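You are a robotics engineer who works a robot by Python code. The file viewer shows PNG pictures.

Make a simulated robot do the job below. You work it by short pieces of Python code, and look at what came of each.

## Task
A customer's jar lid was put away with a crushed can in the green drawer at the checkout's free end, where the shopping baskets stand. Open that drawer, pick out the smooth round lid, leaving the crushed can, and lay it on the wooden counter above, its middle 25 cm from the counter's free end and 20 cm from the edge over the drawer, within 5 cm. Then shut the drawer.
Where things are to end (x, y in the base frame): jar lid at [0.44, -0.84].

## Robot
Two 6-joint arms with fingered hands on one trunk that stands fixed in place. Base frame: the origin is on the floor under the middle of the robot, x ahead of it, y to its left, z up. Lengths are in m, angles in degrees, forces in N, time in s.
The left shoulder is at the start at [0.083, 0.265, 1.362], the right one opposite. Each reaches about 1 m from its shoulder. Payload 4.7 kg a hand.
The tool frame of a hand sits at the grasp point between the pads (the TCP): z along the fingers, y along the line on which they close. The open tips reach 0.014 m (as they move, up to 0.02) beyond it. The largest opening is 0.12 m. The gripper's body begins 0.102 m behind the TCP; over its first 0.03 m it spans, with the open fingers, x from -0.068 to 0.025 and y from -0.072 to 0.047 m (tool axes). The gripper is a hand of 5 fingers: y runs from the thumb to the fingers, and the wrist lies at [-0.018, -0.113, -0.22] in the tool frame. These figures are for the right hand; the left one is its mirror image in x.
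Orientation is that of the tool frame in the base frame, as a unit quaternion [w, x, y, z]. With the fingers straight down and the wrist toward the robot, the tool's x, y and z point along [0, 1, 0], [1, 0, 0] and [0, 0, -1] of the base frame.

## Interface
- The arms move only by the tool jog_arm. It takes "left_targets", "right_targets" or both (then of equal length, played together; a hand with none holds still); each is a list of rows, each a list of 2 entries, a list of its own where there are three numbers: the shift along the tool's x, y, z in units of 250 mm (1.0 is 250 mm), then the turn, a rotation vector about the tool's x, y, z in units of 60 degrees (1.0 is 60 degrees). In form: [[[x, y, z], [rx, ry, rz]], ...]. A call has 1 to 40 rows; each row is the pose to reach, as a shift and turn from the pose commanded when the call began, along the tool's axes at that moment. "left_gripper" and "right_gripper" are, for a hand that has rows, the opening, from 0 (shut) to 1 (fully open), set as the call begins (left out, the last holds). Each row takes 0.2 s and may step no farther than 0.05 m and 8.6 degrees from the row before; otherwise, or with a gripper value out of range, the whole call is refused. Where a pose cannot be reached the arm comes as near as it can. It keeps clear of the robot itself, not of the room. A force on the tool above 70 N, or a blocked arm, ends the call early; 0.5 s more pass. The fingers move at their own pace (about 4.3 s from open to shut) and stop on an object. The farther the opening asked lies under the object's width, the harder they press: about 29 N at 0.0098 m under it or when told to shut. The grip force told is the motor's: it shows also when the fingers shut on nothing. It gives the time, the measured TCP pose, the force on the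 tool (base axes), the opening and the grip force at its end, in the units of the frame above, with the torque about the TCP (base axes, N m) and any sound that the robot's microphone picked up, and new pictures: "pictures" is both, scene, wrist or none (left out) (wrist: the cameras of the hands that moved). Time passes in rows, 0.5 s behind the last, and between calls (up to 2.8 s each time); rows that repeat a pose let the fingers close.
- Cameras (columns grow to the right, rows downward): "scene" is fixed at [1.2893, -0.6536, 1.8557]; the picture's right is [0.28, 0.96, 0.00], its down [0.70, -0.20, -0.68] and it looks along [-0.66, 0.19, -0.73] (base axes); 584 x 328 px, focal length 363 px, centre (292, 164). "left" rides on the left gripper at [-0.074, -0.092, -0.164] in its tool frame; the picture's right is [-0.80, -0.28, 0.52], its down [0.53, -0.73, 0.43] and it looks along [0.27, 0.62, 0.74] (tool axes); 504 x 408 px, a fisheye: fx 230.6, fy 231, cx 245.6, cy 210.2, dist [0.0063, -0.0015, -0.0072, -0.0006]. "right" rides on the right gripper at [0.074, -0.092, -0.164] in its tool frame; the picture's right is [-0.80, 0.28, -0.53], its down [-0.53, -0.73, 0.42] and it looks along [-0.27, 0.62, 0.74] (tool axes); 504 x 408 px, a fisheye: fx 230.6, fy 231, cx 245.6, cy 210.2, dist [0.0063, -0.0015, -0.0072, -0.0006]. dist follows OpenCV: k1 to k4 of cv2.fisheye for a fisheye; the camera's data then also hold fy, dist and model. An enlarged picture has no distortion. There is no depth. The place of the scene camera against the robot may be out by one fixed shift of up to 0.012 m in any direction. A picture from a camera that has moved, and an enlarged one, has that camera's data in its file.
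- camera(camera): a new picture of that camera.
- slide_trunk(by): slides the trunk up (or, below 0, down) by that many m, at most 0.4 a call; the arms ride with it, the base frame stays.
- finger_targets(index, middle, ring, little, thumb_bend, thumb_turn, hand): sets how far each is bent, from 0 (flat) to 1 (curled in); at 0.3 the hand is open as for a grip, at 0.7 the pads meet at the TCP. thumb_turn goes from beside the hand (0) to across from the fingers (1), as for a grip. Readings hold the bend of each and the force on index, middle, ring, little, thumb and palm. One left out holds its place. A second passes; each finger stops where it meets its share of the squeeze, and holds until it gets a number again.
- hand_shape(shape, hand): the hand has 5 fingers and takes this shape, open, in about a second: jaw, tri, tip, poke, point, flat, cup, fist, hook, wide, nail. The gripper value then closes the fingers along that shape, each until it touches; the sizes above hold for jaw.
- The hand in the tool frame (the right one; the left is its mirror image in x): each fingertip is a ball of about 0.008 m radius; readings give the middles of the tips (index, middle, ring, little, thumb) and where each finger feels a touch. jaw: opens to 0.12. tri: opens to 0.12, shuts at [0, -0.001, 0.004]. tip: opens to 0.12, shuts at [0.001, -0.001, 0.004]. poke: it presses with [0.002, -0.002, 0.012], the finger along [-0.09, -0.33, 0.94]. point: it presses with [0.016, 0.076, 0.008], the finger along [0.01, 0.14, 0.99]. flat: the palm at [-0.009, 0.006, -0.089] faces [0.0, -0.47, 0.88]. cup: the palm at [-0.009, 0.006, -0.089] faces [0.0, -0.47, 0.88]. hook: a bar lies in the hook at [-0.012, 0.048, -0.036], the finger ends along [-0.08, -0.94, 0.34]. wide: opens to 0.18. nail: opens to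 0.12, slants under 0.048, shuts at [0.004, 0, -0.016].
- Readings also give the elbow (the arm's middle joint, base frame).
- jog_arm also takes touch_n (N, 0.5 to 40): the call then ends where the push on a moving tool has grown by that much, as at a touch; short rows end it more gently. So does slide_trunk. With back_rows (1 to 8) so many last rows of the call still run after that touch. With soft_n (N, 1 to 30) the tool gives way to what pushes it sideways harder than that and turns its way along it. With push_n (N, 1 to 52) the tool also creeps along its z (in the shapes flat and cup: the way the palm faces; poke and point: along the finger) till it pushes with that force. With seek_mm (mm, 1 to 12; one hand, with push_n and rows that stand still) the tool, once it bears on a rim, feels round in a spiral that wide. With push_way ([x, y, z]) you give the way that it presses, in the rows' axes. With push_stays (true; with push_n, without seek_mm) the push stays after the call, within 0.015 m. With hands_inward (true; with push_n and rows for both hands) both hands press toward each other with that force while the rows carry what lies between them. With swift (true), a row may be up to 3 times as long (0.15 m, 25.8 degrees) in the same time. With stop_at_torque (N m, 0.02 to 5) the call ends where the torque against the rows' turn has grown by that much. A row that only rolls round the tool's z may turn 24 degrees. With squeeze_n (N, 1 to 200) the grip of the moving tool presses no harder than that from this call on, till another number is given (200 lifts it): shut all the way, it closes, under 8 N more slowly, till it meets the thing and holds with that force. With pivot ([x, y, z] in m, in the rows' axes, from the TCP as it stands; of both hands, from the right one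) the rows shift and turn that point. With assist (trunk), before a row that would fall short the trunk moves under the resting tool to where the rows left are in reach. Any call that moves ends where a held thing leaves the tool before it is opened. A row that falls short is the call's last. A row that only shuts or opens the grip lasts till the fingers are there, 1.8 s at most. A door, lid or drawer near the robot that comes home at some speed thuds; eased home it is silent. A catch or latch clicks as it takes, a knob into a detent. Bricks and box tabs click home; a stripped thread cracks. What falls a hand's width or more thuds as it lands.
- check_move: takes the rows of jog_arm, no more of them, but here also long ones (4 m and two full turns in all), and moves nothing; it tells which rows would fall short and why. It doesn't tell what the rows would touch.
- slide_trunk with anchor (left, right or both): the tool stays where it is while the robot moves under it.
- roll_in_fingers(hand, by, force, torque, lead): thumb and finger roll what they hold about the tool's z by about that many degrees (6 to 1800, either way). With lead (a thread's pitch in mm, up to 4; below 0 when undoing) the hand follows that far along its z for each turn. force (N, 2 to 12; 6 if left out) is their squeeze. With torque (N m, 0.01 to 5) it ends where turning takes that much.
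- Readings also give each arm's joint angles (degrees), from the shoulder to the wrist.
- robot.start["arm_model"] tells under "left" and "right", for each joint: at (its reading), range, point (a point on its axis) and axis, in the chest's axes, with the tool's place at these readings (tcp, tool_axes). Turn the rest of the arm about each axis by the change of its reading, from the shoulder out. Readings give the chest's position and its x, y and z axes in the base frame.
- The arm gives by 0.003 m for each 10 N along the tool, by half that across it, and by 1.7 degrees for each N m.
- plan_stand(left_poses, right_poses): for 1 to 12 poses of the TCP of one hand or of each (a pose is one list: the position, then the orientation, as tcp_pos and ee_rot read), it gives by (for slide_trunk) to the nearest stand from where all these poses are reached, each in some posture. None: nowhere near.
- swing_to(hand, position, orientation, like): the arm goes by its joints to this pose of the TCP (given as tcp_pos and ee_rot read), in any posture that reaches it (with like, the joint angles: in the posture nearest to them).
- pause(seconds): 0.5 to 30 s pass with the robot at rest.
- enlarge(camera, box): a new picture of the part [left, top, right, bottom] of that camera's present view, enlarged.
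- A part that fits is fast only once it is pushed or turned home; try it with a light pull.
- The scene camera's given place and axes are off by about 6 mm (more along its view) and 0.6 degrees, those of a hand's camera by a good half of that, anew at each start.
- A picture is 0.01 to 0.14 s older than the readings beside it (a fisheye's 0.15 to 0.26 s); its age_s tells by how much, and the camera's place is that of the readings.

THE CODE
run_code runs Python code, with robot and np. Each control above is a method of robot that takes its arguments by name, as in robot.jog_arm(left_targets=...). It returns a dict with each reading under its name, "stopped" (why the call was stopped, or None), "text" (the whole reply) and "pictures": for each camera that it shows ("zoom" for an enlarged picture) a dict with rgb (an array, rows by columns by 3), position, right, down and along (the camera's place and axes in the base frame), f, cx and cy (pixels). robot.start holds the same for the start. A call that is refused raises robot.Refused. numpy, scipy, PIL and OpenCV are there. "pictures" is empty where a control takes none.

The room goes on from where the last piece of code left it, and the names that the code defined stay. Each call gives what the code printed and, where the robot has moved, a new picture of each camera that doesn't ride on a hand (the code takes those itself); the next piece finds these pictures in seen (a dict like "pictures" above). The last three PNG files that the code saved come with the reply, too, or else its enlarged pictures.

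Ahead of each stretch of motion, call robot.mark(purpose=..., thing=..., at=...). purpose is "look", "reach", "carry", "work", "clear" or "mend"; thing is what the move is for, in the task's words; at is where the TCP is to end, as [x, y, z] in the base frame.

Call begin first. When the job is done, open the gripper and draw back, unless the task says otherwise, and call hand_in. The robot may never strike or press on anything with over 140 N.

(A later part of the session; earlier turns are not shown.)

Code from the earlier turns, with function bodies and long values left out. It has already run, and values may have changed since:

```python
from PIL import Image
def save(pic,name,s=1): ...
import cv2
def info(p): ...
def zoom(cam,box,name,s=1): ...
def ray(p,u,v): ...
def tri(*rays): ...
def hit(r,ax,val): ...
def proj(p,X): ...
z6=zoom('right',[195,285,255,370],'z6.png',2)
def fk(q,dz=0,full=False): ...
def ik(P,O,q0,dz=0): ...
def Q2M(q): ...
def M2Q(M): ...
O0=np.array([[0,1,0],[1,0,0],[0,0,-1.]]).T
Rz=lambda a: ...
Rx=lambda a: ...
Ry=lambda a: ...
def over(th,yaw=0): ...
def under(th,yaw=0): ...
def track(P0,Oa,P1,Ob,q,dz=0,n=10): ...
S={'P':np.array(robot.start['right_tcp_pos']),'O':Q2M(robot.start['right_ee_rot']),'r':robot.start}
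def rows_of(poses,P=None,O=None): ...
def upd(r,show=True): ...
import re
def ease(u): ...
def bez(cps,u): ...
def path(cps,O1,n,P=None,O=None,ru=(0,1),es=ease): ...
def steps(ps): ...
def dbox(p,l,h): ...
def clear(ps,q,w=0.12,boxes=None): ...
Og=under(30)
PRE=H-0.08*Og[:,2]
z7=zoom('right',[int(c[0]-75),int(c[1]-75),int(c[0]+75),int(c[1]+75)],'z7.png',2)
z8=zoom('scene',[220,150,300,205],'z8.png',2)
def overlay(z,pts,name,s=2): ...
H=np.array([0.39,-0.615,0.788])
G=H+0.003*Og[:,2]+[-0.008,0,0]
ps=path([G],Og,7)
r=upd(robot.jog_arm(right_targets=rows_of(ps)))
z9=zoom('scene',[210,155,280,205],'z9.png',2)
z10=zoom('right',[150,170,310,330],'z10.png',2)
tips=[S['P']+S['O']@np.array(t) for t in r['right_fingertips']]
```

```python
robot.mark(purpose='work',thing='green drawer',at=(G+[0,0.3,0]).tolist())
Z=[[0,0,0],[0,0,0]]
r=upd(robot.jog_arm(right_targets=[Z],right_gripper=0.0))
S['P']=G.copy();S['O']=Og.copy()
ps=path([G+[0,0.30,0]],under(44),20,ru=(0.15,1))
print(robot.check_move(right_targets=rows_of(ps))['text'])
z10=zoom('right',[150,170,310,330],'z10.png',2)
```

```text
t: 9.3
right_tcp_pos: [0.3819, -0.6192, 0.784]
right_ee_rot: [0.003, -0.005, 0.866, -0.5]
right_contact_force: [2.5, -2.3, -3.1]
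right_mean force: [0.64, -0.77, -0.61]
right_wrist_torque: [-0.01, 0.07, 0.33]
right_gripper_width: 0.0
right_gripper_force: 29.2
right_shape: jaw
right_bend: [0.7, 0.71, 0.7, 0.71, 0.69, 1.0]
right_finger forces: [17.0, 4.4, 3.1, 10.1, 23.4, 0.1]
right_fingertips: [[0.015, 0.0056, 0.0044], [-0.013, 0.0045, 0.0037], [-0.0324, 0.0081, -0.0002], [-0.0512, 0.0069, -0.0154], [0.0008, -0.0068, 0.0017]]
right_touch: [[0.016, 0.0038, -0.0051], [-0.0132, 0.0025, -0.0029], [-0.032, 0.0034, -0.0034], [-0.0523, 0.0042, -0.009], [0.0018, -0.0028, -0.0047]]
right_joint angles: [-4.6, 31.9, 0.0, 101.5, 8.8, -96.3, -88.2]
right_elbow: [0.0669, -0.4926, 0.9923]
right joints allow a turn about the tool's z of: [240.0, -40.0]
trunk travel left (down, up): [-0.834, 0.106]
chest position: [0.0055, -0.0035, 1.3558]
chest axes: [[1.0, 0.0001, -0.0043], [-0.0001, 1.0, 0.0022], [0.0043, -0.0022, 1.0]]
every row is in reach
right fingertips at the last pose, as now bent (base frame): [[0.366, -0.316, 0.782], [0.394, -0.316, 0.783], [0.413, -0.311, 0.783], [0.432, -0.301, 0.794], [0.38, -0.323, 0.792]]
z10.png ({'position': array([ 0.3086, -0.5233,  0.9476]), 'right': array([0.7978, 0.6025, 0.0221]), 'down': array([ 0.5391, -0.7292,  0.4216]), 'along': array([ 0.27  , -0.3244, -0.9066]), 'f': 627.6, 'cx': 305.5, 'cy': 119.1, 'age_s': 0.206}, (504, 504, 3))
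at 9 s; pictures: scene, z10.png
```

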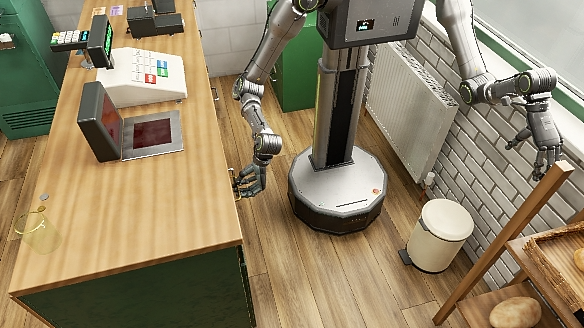

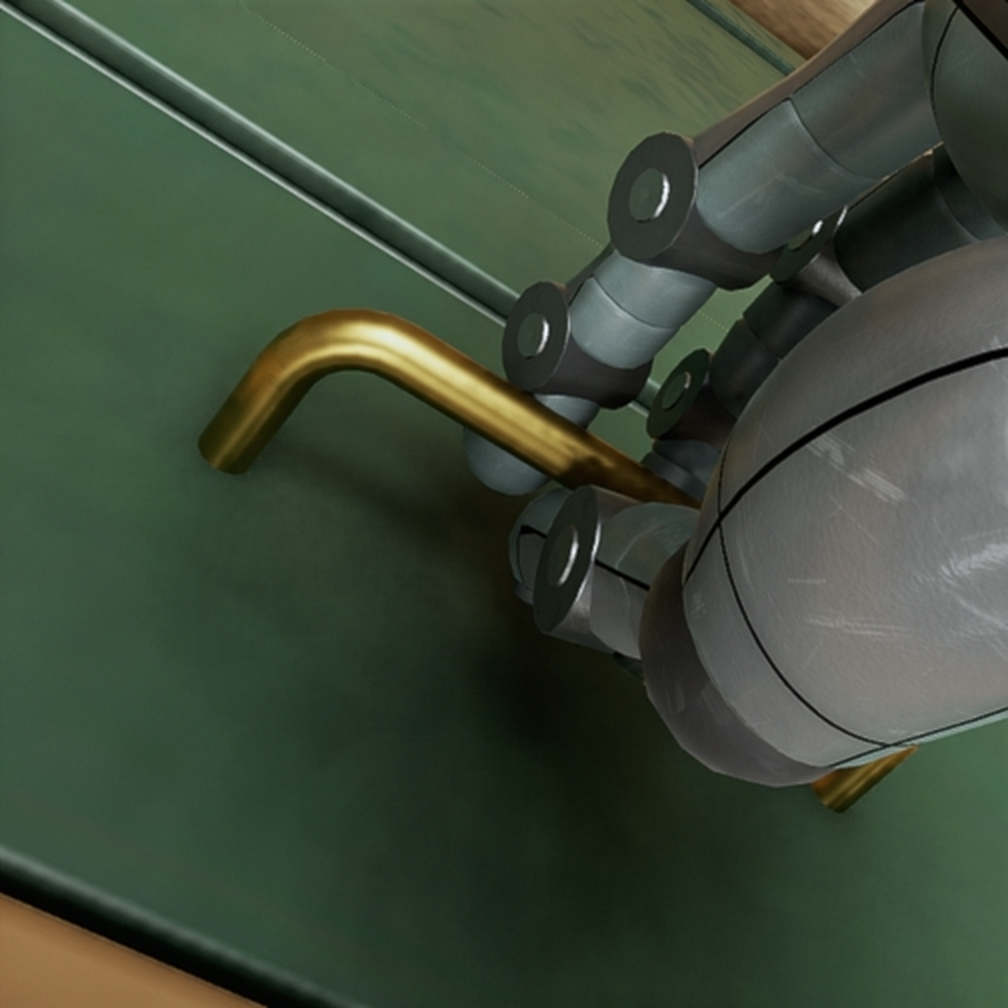

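```python
bt=np.array([0,0,-0.007]);B0=G+Og@bt
def pull_pose(d):
    th=30+14*np.clip(d/0.30,0,1.3);O=under(th);return (B0+[0,d,0]-O@bt,O)
ps=[pull_pose(0.23*ease(u)) for u in np.linspace(0,1,17)[1:]]
robot.mark(purpose='work',thing='green drawer',at=ps[-1][0].tolist())
r=upd(robot.jog_arm(right_targets=rows_of(ps)))
print(r['stopped'])
if not r['stopped']: S['P'],S['O']=ps[-1]
z11=zoom('scene',[205,130,335,260],'z11.png',2)
w2=robot.camera(camera='right')['pictures']['right'];save(w2,'w2.png',2)
```

```text
t: 13.1
right_tcp_pos: [0.3818, -0.3898, 0.7837]
right_ee_rot: [0.0, -0.006, 0.908, -0.418]
right_contact_force: [3.4, -3.7, -6.3]
right_wrist_torque: [-0.12, 0.08, 0.39]
right_gripper_width: 0.0
right_gripper_force: 29.5
right_shape: jaw
right_bend: [0.71, 0.71, 0.7, 0.71, 0.7, 1.0]
right_finger forces: [18.0, 4.2, 5.2, 9.0, 21.5, 0.1]
right_fingertips: [[0.0106, 0.0046, 0.0036], [-0.012, 0.0046, 0.003], [-0.0335, 0.0078, -0.0006], [-0.0506, 0.0081, -0.0152], [0.0012, -0.0061, 0.0028]]
right_touch: [[0.0102, 0.005, -0.005], [-0.011, 0.0021, -0.0025], [-0.0337, 0.0034, -0.0054], [-0.0496, 0.0052, -0.012], [0.0008, -0.003, -0.0048]]
right_joint angles: [-3.0, 3.8, 0.0, 113.7, -9.2, -110.3, -94.6]
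right_elbow: [0.0803, -0.2987, 0.9305]
right joints allow a turn about the tool's z of: [60.0, 0.0]
trunk travel left (down, up): [-0.834, 0.106]
chest position: [0.006, -0.0014, 1.3556]
chest axes: [[1.0, 0.0001, -0.0046], [-0.0001, 1.0, 0.0011], [0.0046, -0.0011, 1.0]]
None
z11.png ({'position': array([ 1.2893, -0.6536,  1.8557]), 'right': array([0.2787, 0.9604, 0.    ]), 'down': array([ 0.7018, -0.2036, -0.6826]), 'along': array([-0.6556,  0.1902, -0.7308]), 'f': 915.2, 'cx': 347.5, 'cy': 85.8, 'age_s': 0.036}, (328, 584, 3))
at 13 s; pictures: scene, z11.png, w2.png
```

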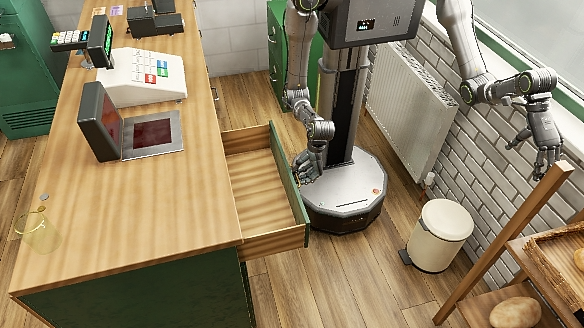

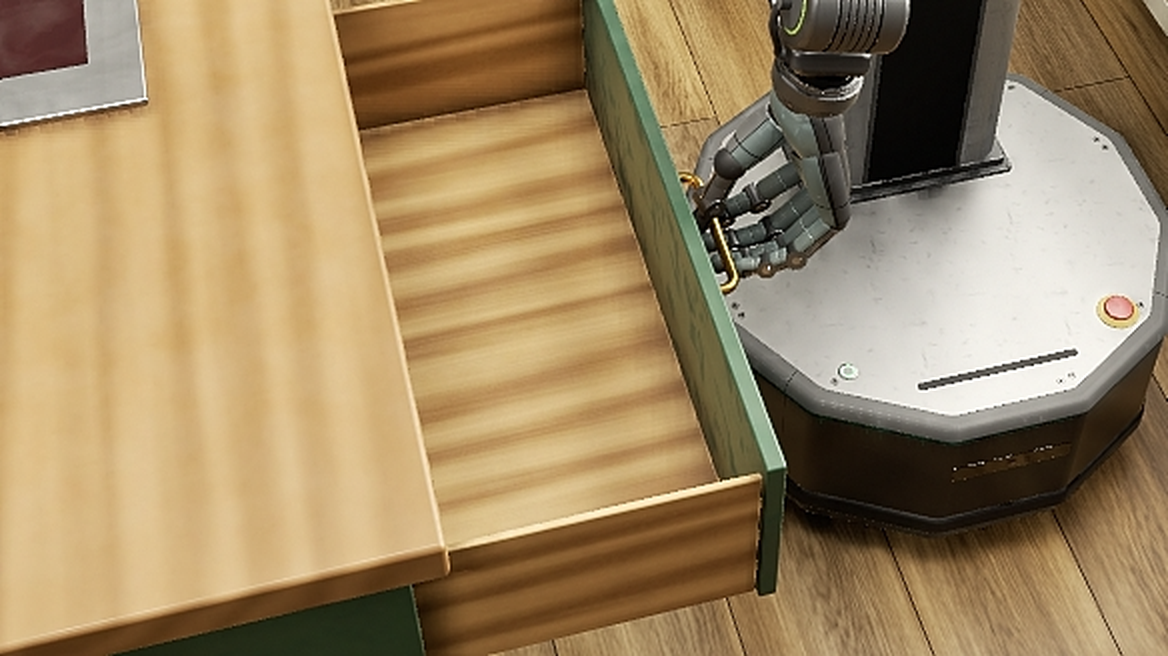

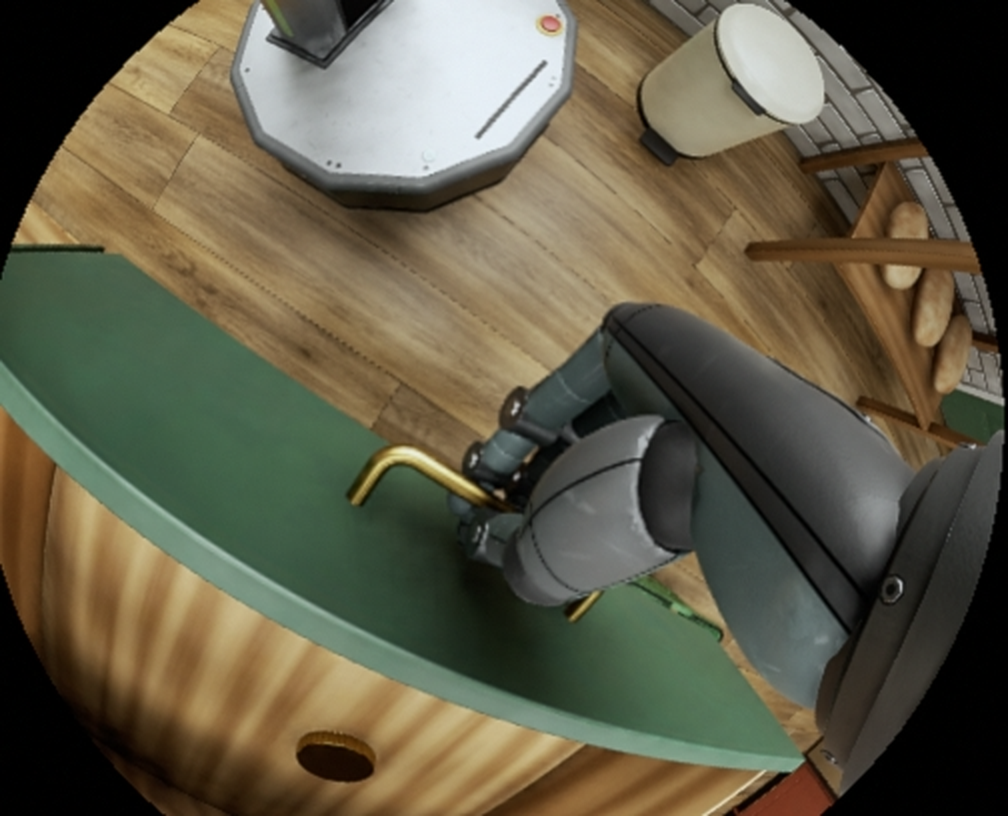

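```python
z12=zoom('right',[130,340,210,408],'z12.png',2)
z13=zoom('right',[0,230,330,408],'z13.png',2)
z14=zoom('scene',[250,70,340,150],'z14.png',2)
for z in (0.71,0.72,0.73,0.74): print(z,hit(ray(w2,168,380),2,z))
# drawer geometry
for z in (0.85,0.865): print('front top near corner',hit(ray(z11,392,234),2,z),hit(ray(z11,383,235),2,z),'side top',hit(ray(z11,300,256),2,z))
for z in (0.71,0.72,0.73): print('floor far corner',hit(ray(z11,293,45),2,z),hit(ray(z11,180,65),2,z),'wrist',hit(ray(w2,25,250),2,z),hit(ray(w2,24,290),2,z),hit(ray(w2,285,375),2,z))
```

```text
z12.png ({'position': array([ 0.3092, -0.3247,  0.9611]), 'right': array([0.7982, 0.589 , 0.1267]), 'down': array([ 0.5415, -0.7935,  0.2776]), 'along': array([ 0.2641, -0.153 , -0.9523]), 'f': 725.5, 'cx': 597.1, 'cy': -460.3, 'age_s': 0.218}, (504, 504, 3))
z13.png ({'position': array([ 0.3092, -0.3247,  0.9611]), 'right': array([0.7982, 0.589 , 0.1267]), 'down': array([ 0.5415, -0.7935,  0.2776]), 'along': array([ 0.2641, -0.153 , -0.9523]), 'f': 188.5, 'cx': 404.2, 'cy': 99.5, 'age_s': 0.218}, (504, 504, 3))
z14.png ({'position': array([ 1.2893, -0.6536,  1.8557]), 'right': array([0.2787, 0.9604, 0.    ]), 'down': array([ 0.7018, -0.2036, -0.6826]), 'along': array([-0.6556,  0.1902, -0.7308]), 'f': 1487.1, 'cx': 279.7, 'cy': 385.4, 'age_s': 0.036}, (328, 584, 3))
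0.71 [ 0.4549 -0.7174  0.71  ]
0.72 [ 0.4491 -0.7018  0.72  ]
0.73 [ 0.4433 -0.6861  0.73  ]
0.74 [ 0.4375 -0.6705  0.74  ]
front top near corner [ 0.6577 -0.4098  0.85  ] [ 0.6559 -0.4216  0.85  ] side top [ 0.6567 -0.5334  0.85  ]
front top near corner [ 0.6671 -0.4135  0.865 ] [ 0.6653 -0.4251  0.865 ] side top [ 0.6661 -0.5352  0.865 ]
floor far corner [ 0.1385 -0.4212  0.71  ] [ 0.132  -0.6231  0.71  ] wrist [ 0.1319 -0.6112  0.71  ] [ 0.1395 -0.7059  0.71  ] [ 0.6418 -0.5906  0.71  ]
floor far corner [ 0.1486 -0.4232  0.72  ] [ 0.1421 -0.6233  0.72  ] wrist [ 0.139  -0.5997  0.72  ] [ 0.1462 -0.6907  0.72  ] [ 0.6285 -0.5801  0.72  ]
floor far corner [ 0.1586 -0.4252  0.73  ] [ 0.1522 -0.6236  0.73  ] wrist [ 0.146  -0.5883  0.73  ] [ 0.153  -0.6755  0.73  ] [ 0.6153 -0.5695  0.73  ]
at 13 s; pictures: z12.png, z13.png, z14.png
```

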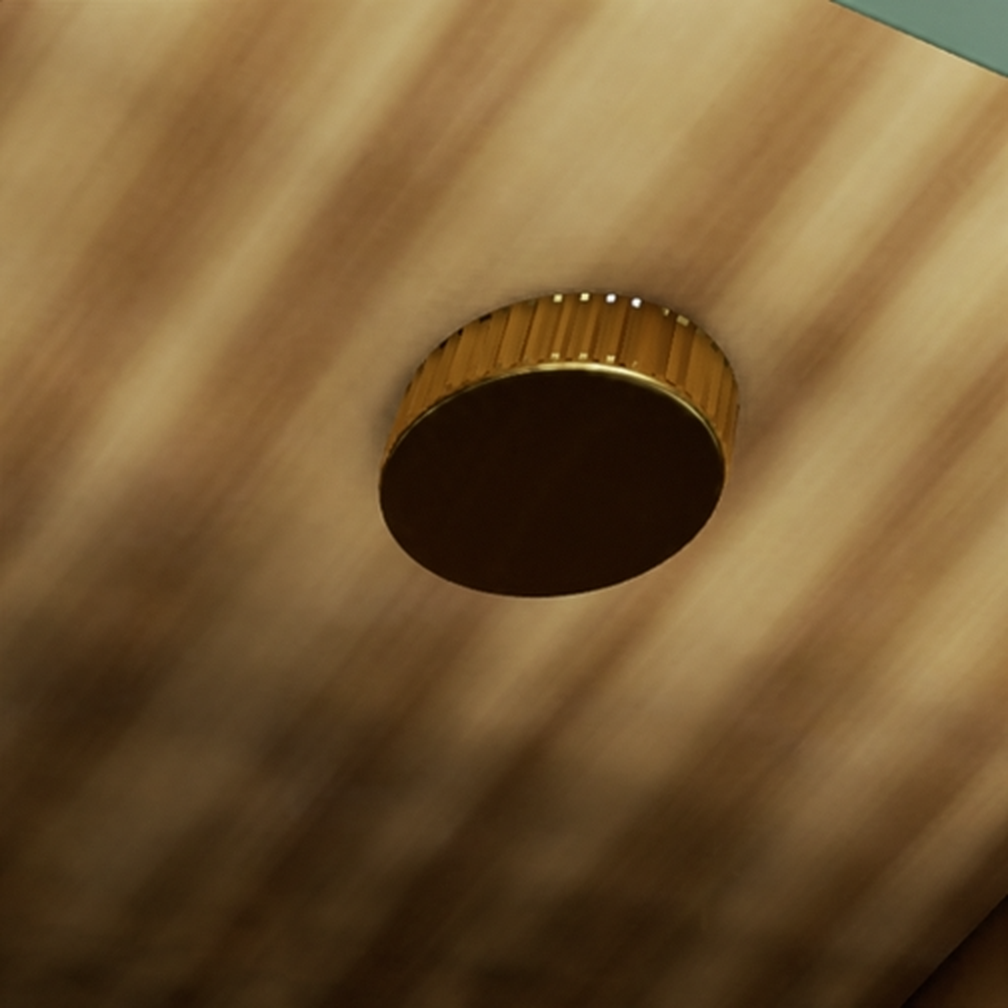

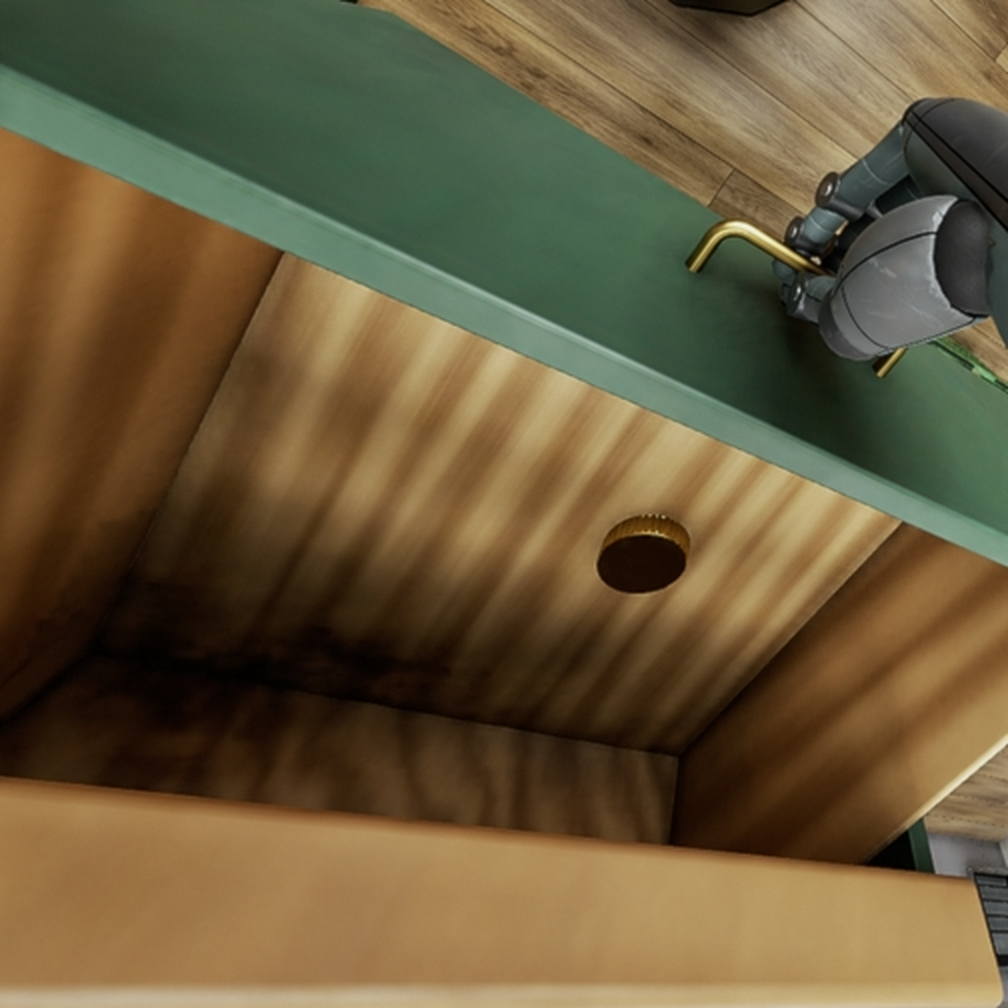

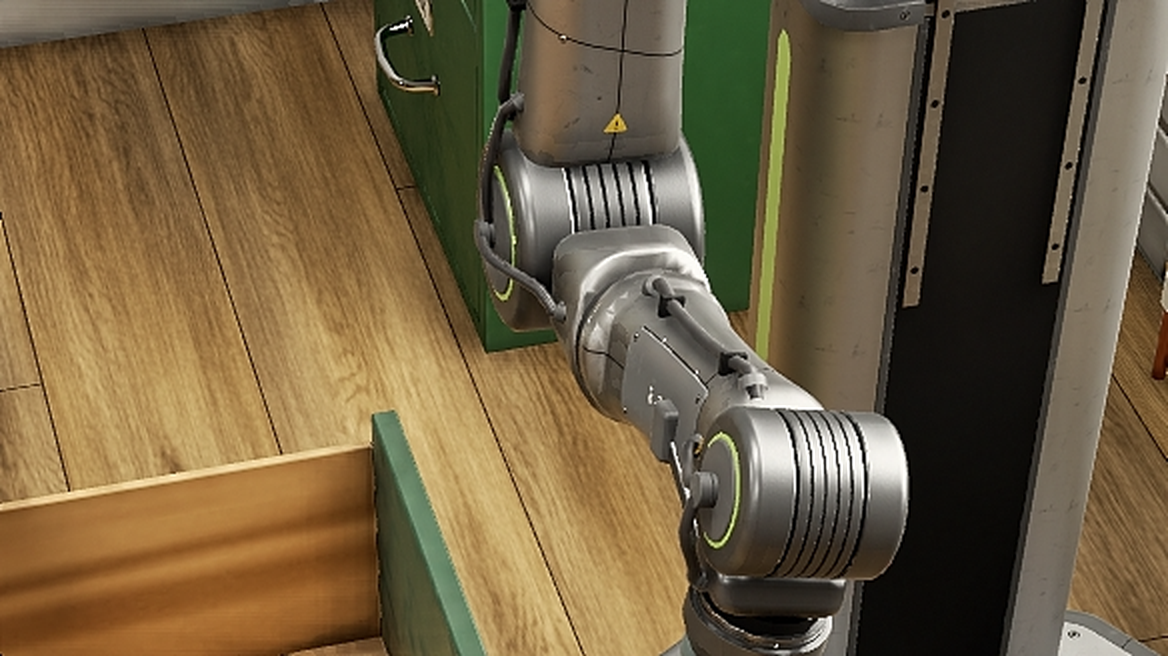

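```python
def fitc(P):
    P=np.array(P)[:,:2];A=np.c_[2*P,np.ones(len(P))];s=np.linalg.lstsq(A,(P**2).sum(1),rcond=None)[0]
    rr=np.sqrt(s[2]+s[0]**2+s[1]**2);return s[:2].round(4),round(2*rr,4),np.abs(np.linalg.norm(P-s[:2],axis=1)-rr).max().round(4)
top=[(379,490),(410,427),(480,380),(580,364),(670,385),(726,465),(700,535),(620,585),(540,597),(450,580),(398,540)]
bot=[(420,362),(480,315),(560,294),(640,296),(700,328),(735,375)]
for z in (0.72,0.725,0.73,0.735): print('top',z,fitc([hit(ray(z12,u/2,v/2),2,z) for u,v in top]))
for z in (0.705,0.71,0.715,0.72): print('bot',z,fitc([hit(ray(z12,u/2,v/2),2,z) for u,v in bot]),'back',hit(ray(z13,340,378),2,z),hit(ray(z13,47,325),2,z),'sides',hit(ray(z13,142,127),2,z),hit(ray(z13,450,262),2,z))
print('front top',hit(ray(z13,250,160),1,-0.415),hit(ray(z13,250,172),1,-0.433))
qn=np.array(r['right_joint angles'])
for dz in (0,0.06,0.1):
    for d,th in ((.23,40.7),(.3,47),(.35,52),(.38,56),(.40,60)):
        O=under(th);q,e=ik(B0+[0,d,0]-O@bt,O,qn,dz);print(dz,d,th,q.round(0),round(e,3),fk(q,dz,True)[2][3])
    for yaw in (30,0,-45,-90):
        q,e=track(B0+[0,.3,0.2],under(56),np.array([.445,-.55,.725]),Rz(yaw)@O0,qn,dz);q2,e2=track(np.array([.445,-.55,.725]),Rz(yaw)@O0,np.array([.445,-.55,.95]),Rz(yaw)@O0,q,dz,4);q3,e3=track(np.array([.445,-.55,.95]),Rz(yaw)@O0,np.array([.44,-.84,.915]),Rz(yaw)@O0,q2,dz,4)
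        print('   pick',yaw,q.round(0),round(e,3),fk(q,dz,True)[2][3].round(2),q2.round(0),round(e2,3),q3.round(0),round(e3,3))
```

```text
top 0.72 (array([ 0.4521, -0.7094]), np.float64(0.0743), np.float64(0.0005))
top 0.725 (array([ 0.4491, -0.7014]), np.float64(0.0727), np.float64(0.0005))
top 0.73 (array([ 0.4461, -0.6935]), np.float64(0.0712), np.float64(0.0005))
top 0.735 (array([ 0.4432, -0.6855]), np.float64(0.0697), np.float64(0.0005))
bot 0.705 (array([ 0.4517, -0.7105]), np.float64(0.0751), np.float64(0.0006)) back [ 0.6559 -0.9924  0.705 ] [ 0.1304 -0.9851  0.705 ] sides [ 0.1286 -0.5808  0.705 ] [ 0.6564 -0.5852  0.705 ]
bot 0.71 (array([ 0.4489, -0.703 ]), np.float64(0.0737), np.float64(0.0006)) back [ 0.6491 -0.9793  0.71  ] [ 0.1339 -0.9722  0.71  ] sides [ 0.1321 -0.5758  0.71  ] [ 0.6496 -0.5801  0.71  ]
bot 0.715 (array([ 0.4461, -0.6954]), np.float64(0.0722), np.float64(0.0006)) back [ 0.6423 -0.9663  0.715 ] [ 0.1374 -0.9593  0.715 ] sides [ 0.1357 -0.5708  0.715 ] [ 0.6428 -0.575   0.715 ]
bot 0.72 (array([ 0.4433, -0.688 ]), np.float64(0.0709), np.float64(0.0006)) back [ 0.6356 -0.9533  0.72  ] [ 0.1409 -0.9464  0.72  ] sides [ 0.1392 -0.5658  0.72  ] [ 0.6361 -0.5699  0.72  ]
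front top [ 0.2874 -0.415   0.8629] [ 0.2884 -0.433   0.8517]
0 0.23 40.7 [  -2.    4.    0.  113.   -9. -110.  -94.] 0.0 [ 0.0832 -0.2963  0.9313]
0 0.3 47 [  -2.   -4.    0.  114.  -11. -112.  -95.] 0.0 [ 0.0857 -0.2383  0.9314]
0 0.35 52 [  -2.   -9.    0.  114.  -11. -112.  -95.] 0.0 [ 0.0862 -0.1991  0.9358]
0 0.38 56 [  -2.  -12.    0.  114.   -9. -112.  -95.] 0.0 [ 0.0863 -0.1814  0.9391]
0 0.4 60 [  -2.  -12.    0.  114.   -6. -112.  -93.] 0.0 [ 0.0864 -0.1771  0.94  ]
   pick 30 [ -7.  43.   0.  81.  73. -50. -52.] 0.059 [ 0.05 -0.56  1.04] [-14.  71.   0. 109.  81. -48. -22.] 0.0 [ 11.  68.   0.  36. 106. -73. -86.] 0.0
   pick 0 [-12.  39.   0.  91.  41. -43.  -4.] 0.058 [ 0.02 -0.53  1.03] [-16.  69.   0. 119.  48. -52.  29.] 0.0 [ -7.  72.   0.  61. 102. -46. -43.] 0.0
   pick -45 [-10.  29.   0.  98.  -0. -64.  54.] 0.059 [ 0.03 -0.47  0.99] [ -7.  53.   0. 127.  20. -93.  67.] 0.0 [-11.  71.   0.  80.  48. -47.  45.] 0.0
   pick -90 [ -0.  22.   0.  93. -15. -92.  89.] 0.063 [ 0.1  -0.43  0.96] [   1.   44.    0.  121.   10. -115.   95.] 0.042 [  1.  64.   0.  80.  27. -82.  85.] 0.002
0.06 0.23 40.7 [  -4.    3.    0.  104.   -9. -100.  -93.] 0.0 [ 0.0732 -0.2897  0.9907]
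0.06 0.3 47 [  -4.   -4.    0.  105.  -10. -101.  -93.] 0.0 [ 0.0741 -0.239   0.991 ]
0.06 0.35 52 [  -4.   -8.    0.  105.  -10. -101.  -94.] 0.0 [ 0.0743 -0.205   0.9947]
0.06 0.38 56 [  -4.  -11.    0.  105.   -8. -102.  -93.] 0.0 [ 0.0744 -0.1895  0.9972]
0.06 0.4 60 [  -4.  -11.    0.  106.   -4. -102.  -93.] 0.0 [ 0.0745 -0.1857  0.9979]
   pick 30 [ -4.  38.   0.  70.  75. -47. -63.] 0.047 [ 0.07 -0.53  1.08] [-12.  61.   0. 104.  77. -51. -28.] 0.0 [  25.   62.    0.   10.   99.  -76. -104.] 0.0
   pick 0 [ -9.  34.   0.  80.  44. -37. -13.] 0.045 [ 0.03 -0.5   1.06] [-15.  58.   0. 114.  44. -53.  20.] 0.0 [ -2.  65.   0.  53. 100. -46. -50.] 0.0
   pick -45 [ -8.  25.   0.  87.  -4. -54.  53.] 0.044 [ 0.04 -0.45  1.03] [ -9.  45.   0. 121.  13. -86.  61.] 0.0 [ -8.  64.   0.  74.  43. -44.  40.] 0.0
   pick -90 [  1.  20.   0.  81. -17. -83.  92.] 0.045 [ 0.11 -0.41  1.02] [   2.   34.    0.  115.   -4. -115.   88.] 0.011 [  2.  57.   0.  74.  21. -77.  83.] 0.0
0.1 0.23 40.7 [ -4.   3.   0.  97. -10. -93. -91.] 0.0 [ 0.0727 -0.2874  1.0306]
0.1 0.3 47 [ -4.  -4.   0.  98.  -9. -94. -92.] 0.0 [ 0.0725 -0.2413  1.0309]
0.1 0.35 52 [ -4.  -8.   0.  99.  -9. -95. -92.] 0.0 [ 0.0725 -0.2103  1.0339]
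0.1 0.38 56 [ -4. -10.   0.  99.  -7. -95. -92.] 0.0 [ 0.0725 -0.1962  1.036 ]
0.1 0.4 60 [ -4. -10.   0.  99.  -3. -95. -92.] 0.0 [ 0.0725 -0.1928  1.0366]
   pick 30 [ -1.  35.   0.  60.  79. -46. -72.] 0.029 [ 0.09 -0.51  1.11] [-11.  56.   0.  99.  74. -52. -33.] 0.0 [  23.   60.    0.   10.  100.  -72. -105.] 0.013
   pick 0 [ -7.  31.   0.  72.  48. -32. -21.] 0.026 [ 0.05 -0.49  1.09] [-15.  53.   0. 109.  43. -52.  14.] 0.0 [  2.  61.   0.  45. 100. -46. -57.] 0.0
   pick -45 [ -7.  23.   0.  79.  -6. -48.  54.] 0.024 [ 0.05 -0.44  1.06] [-10.  40.   0. 116.   9. -81.  58.] 0.0 [ -6.  59.   0.  68.  41. -42.  36.] 0.0
   pick -90 [  2.  18.   0.  73. -19. -76.  95.] 0.022 [ 0.12 -0.4   1.05] [   1.   30.    0.  111.   -7. -112.   87.] 0.0 [  4.  54.   0.  68.  17. -72.  82.] 0.0
at 13 s; pictures: none, as the robot has not moved
```

```python
robot.mark(purpose='work',thing='green drawer',at=(G+[0,0.38,0]).tolist())
Pc,Oc=S['P'].copy(),S['O'].copy()
r=upd(robot.slide_trunk(by=0.09,anchor='right'))
print(r['left_tcp_pos'],r['left_contact_force'],Pc)
for th in (48,52,56,60):
  for yaw in (0,-10):
    O=under(th,yaw);dd=(.32,.34,.35,.36,.37,.38,.39,.40,.41,.42)
    t=robot.check_move(right_targets=rows_of([(B0+[0,d,0]-O@bt,O) for d in dd]))['text'].split('\n')[0]
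    m=re.search(r'row (\d+):(.{0,70})',t);print(th,yaw,(dd[int(m.group(1))-1],m.group(2)) if m else t)
z15=zoom('scene',[275,135,335,190],'z15.png',2)
z16=zoom('right',[150,170,330,350],'z16.png',2)
```

```text
t: 15.1
right_tcp_pos: [0.3819, -0.388, 0.7844]
right_ee_rot: [0.0, -0.006, 0.908, -0.418]
right_contact_force: [2.2, -3.2, -3.3]
right_wrist_torque: [-0.08, 0.11, 0.37]
right_gripper_width: 0.0
right_gripper_force: 29.4
right_shape: jaw
right_bend: [0.71, 0.71, 0.7, 0.71, 0.7, 1.0]
right_finger forces: [16.7, 3.5, 5.1, 7.8, 22.2, 0.0]
right_fingertips: [[0.0078, 0.006, 0.0039], [-0.012, 0.004, 0.0035], [-0.0321, 0.0082, 0.0003], [-0.0506, 0.0081, -0.0152], [0.0003, -0.0063, 0.0019]]
right_touch: [[0.0084, 0.0047, -0.0039], [-0.0118, 0.0028, -0.0023], [-0.0318, 0.0036, -0.0051], [-0.0496, 0.0056, -0.0126], [0.0018, -0.0014, -0.0051]]
right_joint angles: [-4.5, 2.6, 0.0, 99.3, -9.8, -94.7, -92.6]
right_elbow: [0.0664, -0.2852, 1.0174]
trunk travel left (down, up): [-0.924, 0.016]
chest position: [0.0053, -0.002, 1.4461]
chest axes: [[1.0, 0.0, -0.004], [0.0, 1.0, 0.0008], [0.004, -0.0008, 1.0]]
[0.7296, 0.2657, 1.1252] [0.6, -0.3, 1.0] [ 0.382  -0.3868  0.7854]
48 0 (0.35, " the arm would meet the robot's body; short by 0.01 m and 0.0 degrees;")
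48 -10 (0.36, " the arm would meet the robot's body; short by 0.012 m and 0.0 degrees")
52 0 (0.36, " the arm would meet the robot's body; short by 0.004 m and 0.0 degrees")
52 -10 (0.37, " the arm would meet the robot's body; short by 0.008 m and 0.0 degrees")
56 0 (0.38, " the arm would meet the robot's body; short by 0.007 m and 0.0 degrees")
56 -10 (0.39, " the arm would meet the robot's body; short by 0.013 m and 0.0 degrees")
60 0 (0.4, " the arm would meet the robot's body; short by 0.011 m and 0.0 degrees")
60 -10 (0.4, " the arm would meet the robot's body; short by 0.008 m and 0.0 degrees")
z15.png ({'position': array([ 1.2893, -0.6536,  1.8557]), 'right': array([0.2787, 0.9604, 0.    ]), 'down': array([ 0.7018, -0.2036, -0.6826]), 'along': array([-0.6556,  0.1902, -0.7308]), 'f': 2163.1, 'cx': 214.5, 'cy': 172.9, 'age_s': 0.024}, (328, 584, 3))
z16.png ({'position': array([ 0.309 , -0.3243,  0.9613]), 'right': array([0.7989, 0.5881, 0.126 ]), 'down': array([ 0.541 , -0.7942,  0.2768]), 'along': array([ 0.2629, -0.153 , -0.9526]), 'f': 531.1, 'cx': 269.7, 'cy': 104.5, 'age_s': 0.205}, (504, 504, 3))
at 15 s; pictures: scene, z15.png, z16.png
```

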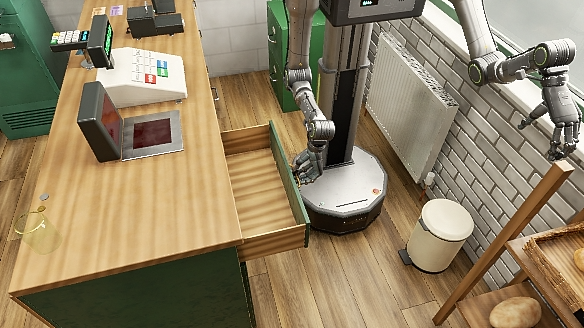

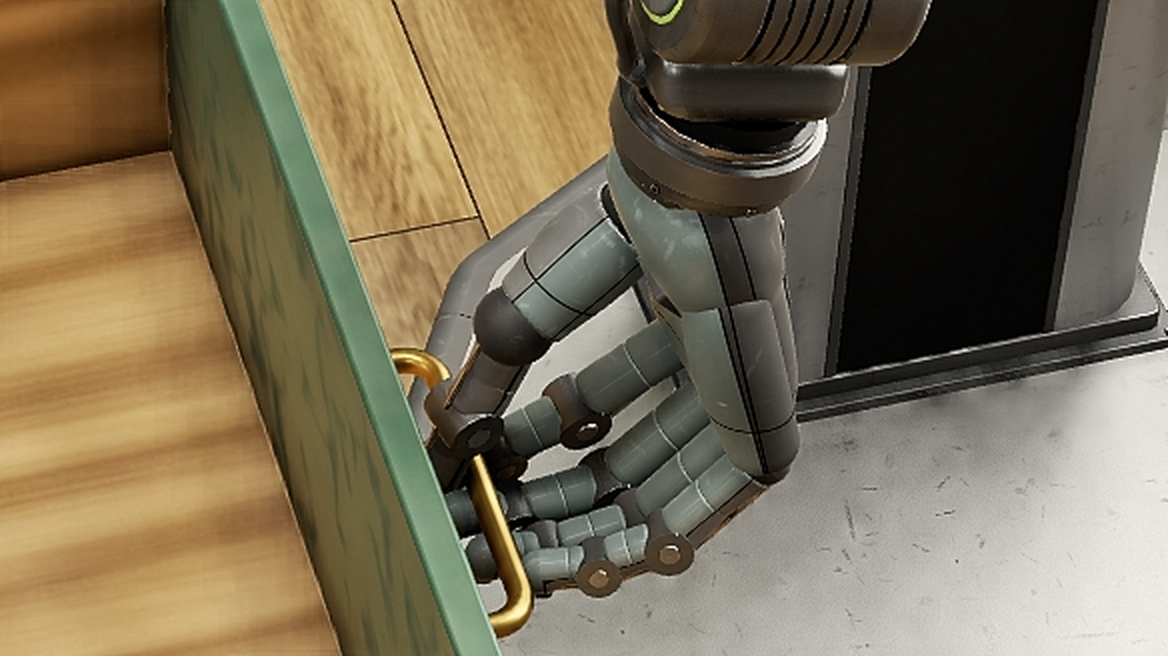

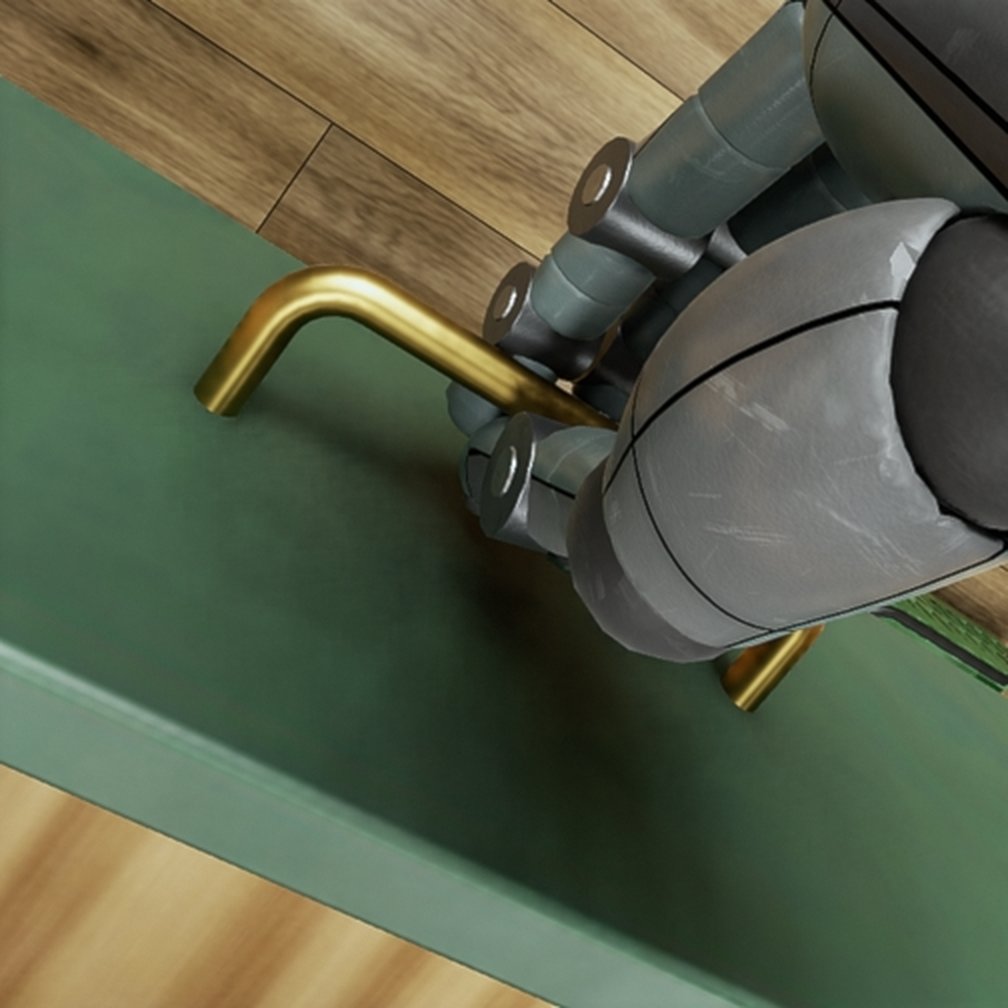

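```python
S['P'],S['O']=Pc.copy(),Oc.copy()
th0=30+14*0.23/0.3
def pp(d,th): O=under(th);return (B0+[0,d,0]-O@bt,O)
ps=[pp(0.23+0.15*u,th0+(61-th0)*u) for u in np.linspace(0,1,16)[1:]]
print(robot.check_move(right_targets=rows_of(ps))['text'].split('\n')[0])
robot.mark(purpose='work',thing='green drawer',at=ps[-1][0].tolist())
r=upd(robot.jog_arm(right_targets=rows_of(ps),touch_n=22))
print(r['stopped'],ps[-1][0])
z17=zoom('scene',[205,110,375,260],'z17.png',2)
w3=robot.camera(camera='right')['pictures']['right'];save(w3,'w3.png',2)
```

```text
every row is in reach
t: 21.7
right_tcp_pos: [0.3814, -0.2378, 0.7809]
right_ee_rot: [-0.001, -0.005, 0.967, -0.256]
right_contact_force: [3.6, -3.0, -10.5]
right_wrist_torque: [-0.15, 0.19, 0.22]
right_gripper_width: 0.0
right_gripper_force: 29.1
right_shape: jaw
right_bend: [0.7, 0.71, 0.71, 0.71, 0.71, 1.0]
right_finger forces: [20.0, 2.4, 7.3, 5.3, 21.9, 0.0]
right_fingertips: [[0.0076, 0.0051, 0.0047], [-0.0133, 0.0024, 0.0049], [-0.0329, 0.0059, 0.0002], [-0.0512, 0.008, -0.0154], [0.0003, -0.0063, 0.0019]]
right_touch: [[0.0082, 0.0035, -0.0037], [-0.0094, 0.0008, -0.0008], [-0.0338, 0.0041, -0.0051], [-0.0508, 0.0041, -0.0121], [0.001, -0.0018, -0.0035]]
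right_joint angles: [-4.7, -7.2, 0.0, 101.8, 0.3, -97.7, -92.4]
right_elbow: [0.0683, -0.2147, 1.0219]
right joints allow a turn about the tool's z of: [10.0, -30.0]
trunk travel left (down, up): [-0.924, 0.016]
chest position: [0.008, -0.0001, 1.4458]
chest axes: [[1.0, 0.0, -0.0047], [0.0, 1.0, 0.0003], [0.0047, -0.0003, 1.0]]
None [ 0.382  -0.2349  0.7839]
z17.png ({'position': array([ 1.2893, -0.6536,  1.8557]), 'right': array([0.2787, 0.9604, 0.    ]), 'down': array([ 0.7018, -0.2036, -0.6826]), 'along': array([-0.6556,  0.1902, -0.7308]), 'f': 793.1, 'cx': 296.4, 'cy': 118.1, 'age_s': 0.052}, (328, 584, 3))
at 22 s; pictures: scene, z17.png, w3.png
```

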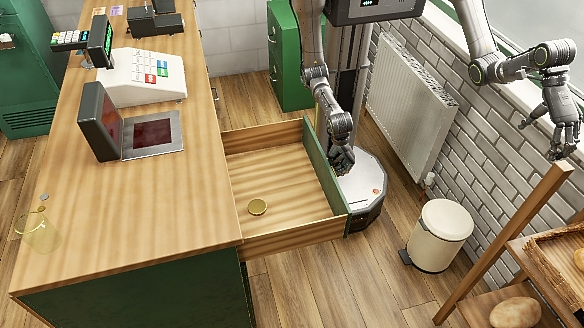

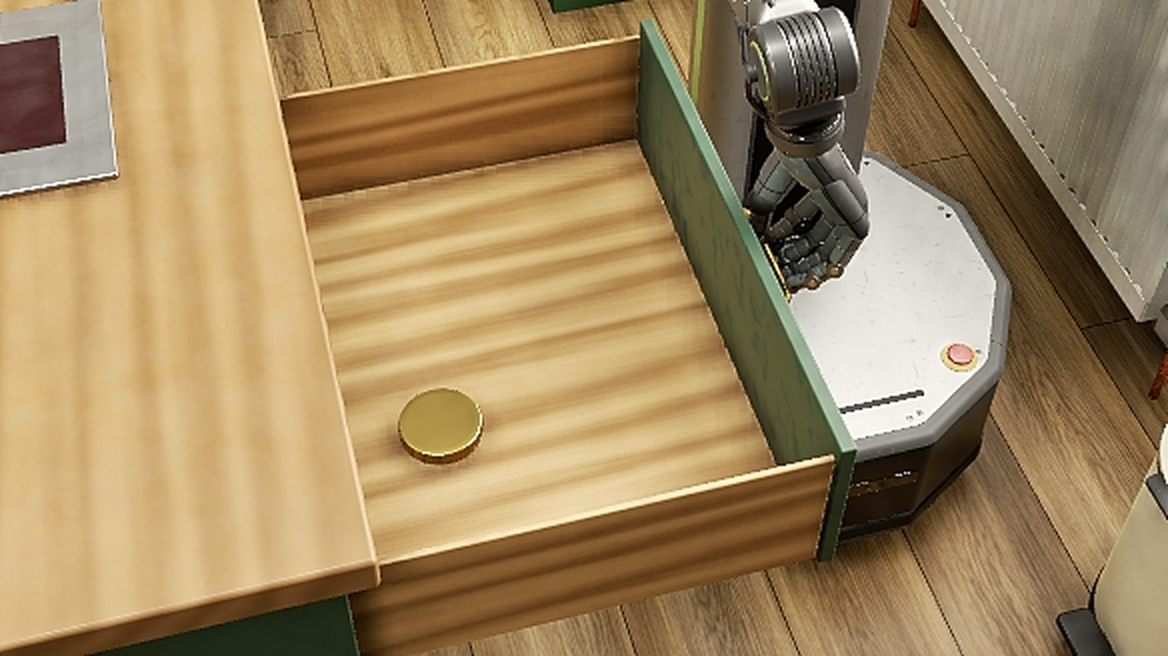

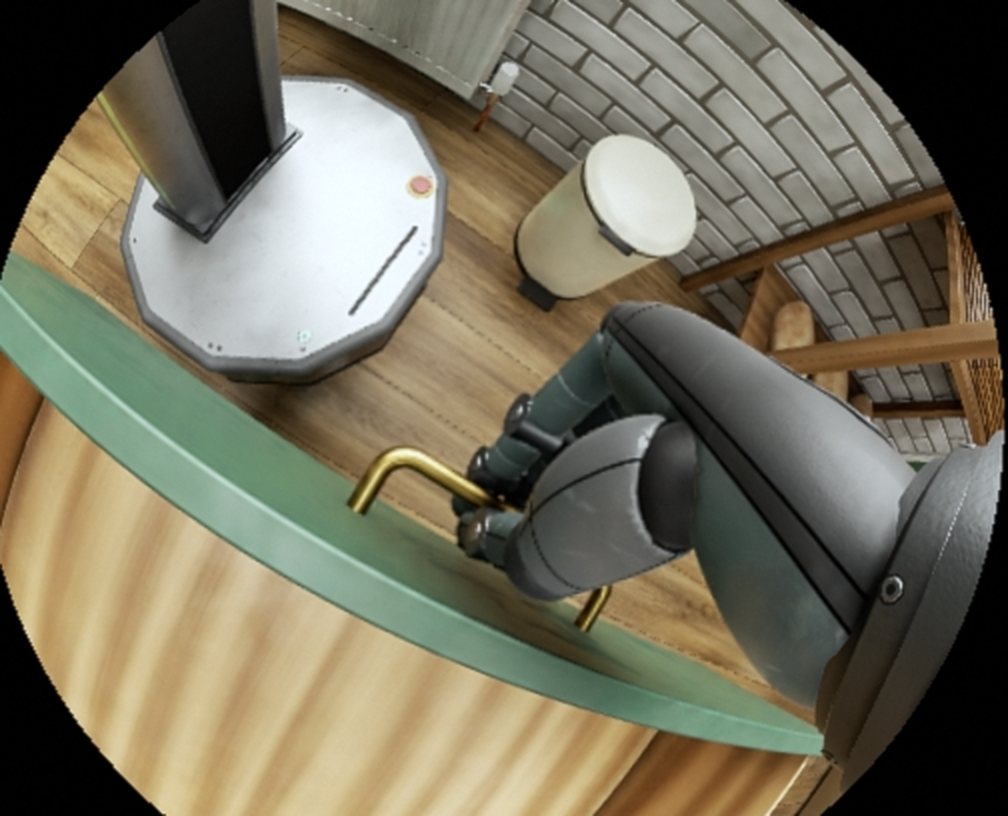

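```python
S['P'],S['O']=ps[-1]
PH,OH=ps[-1]
z18=zoom('scene',[238,190,278,224],'z18.png',2)
a=np.asarray(z13['rgb']).astype(float)/255
Image.fromarray((255*a**0.45).astype(np.uint8)).resize((1008,1008),Image.LANCZOS).save('z13b.png')
z19=zoom('right',[250,320,440,408],'z19.png',2)
print(hit(ray(w3,328,366),2,0.712),hit(ray(w3,22,200),2,0.712))
```

```text
z18.png ({'position': array([ 1.2893, -0.6536,  1.8557]), 'right': array([0.2787, 0.9604, 0.    ]), 'down': array([ 0.7018, -0.2036, -0.6826]), 'along': array([-0.6556,  0.1902, -0.7308]), 'f': 3499.1, 'cx': 620.0, 'cy': -250.8, 'age_s': 0.052}, (328, 584, 3))
z19.png ({'position': array([ 0.309 , -0.236 ,  0.9703]), 'right': array([0.801 , 0.5086, 0.3157]), 'down': array([ 0.5395, -0.8419, -0.0127]), 'along': array([ 0.2594,  0.1804, -0.9488]), 'f': 237.3, 'cx': -5.1, 'cy': -5.1, 'age_s': 0.2}, (504, 504, 3))
[ 0.6474 -0.3314  0.712 ] [ 0.1349 -0.3292  0.712 ]
at 22 s; pictures: z18.png, z13b.png, z19.png
```

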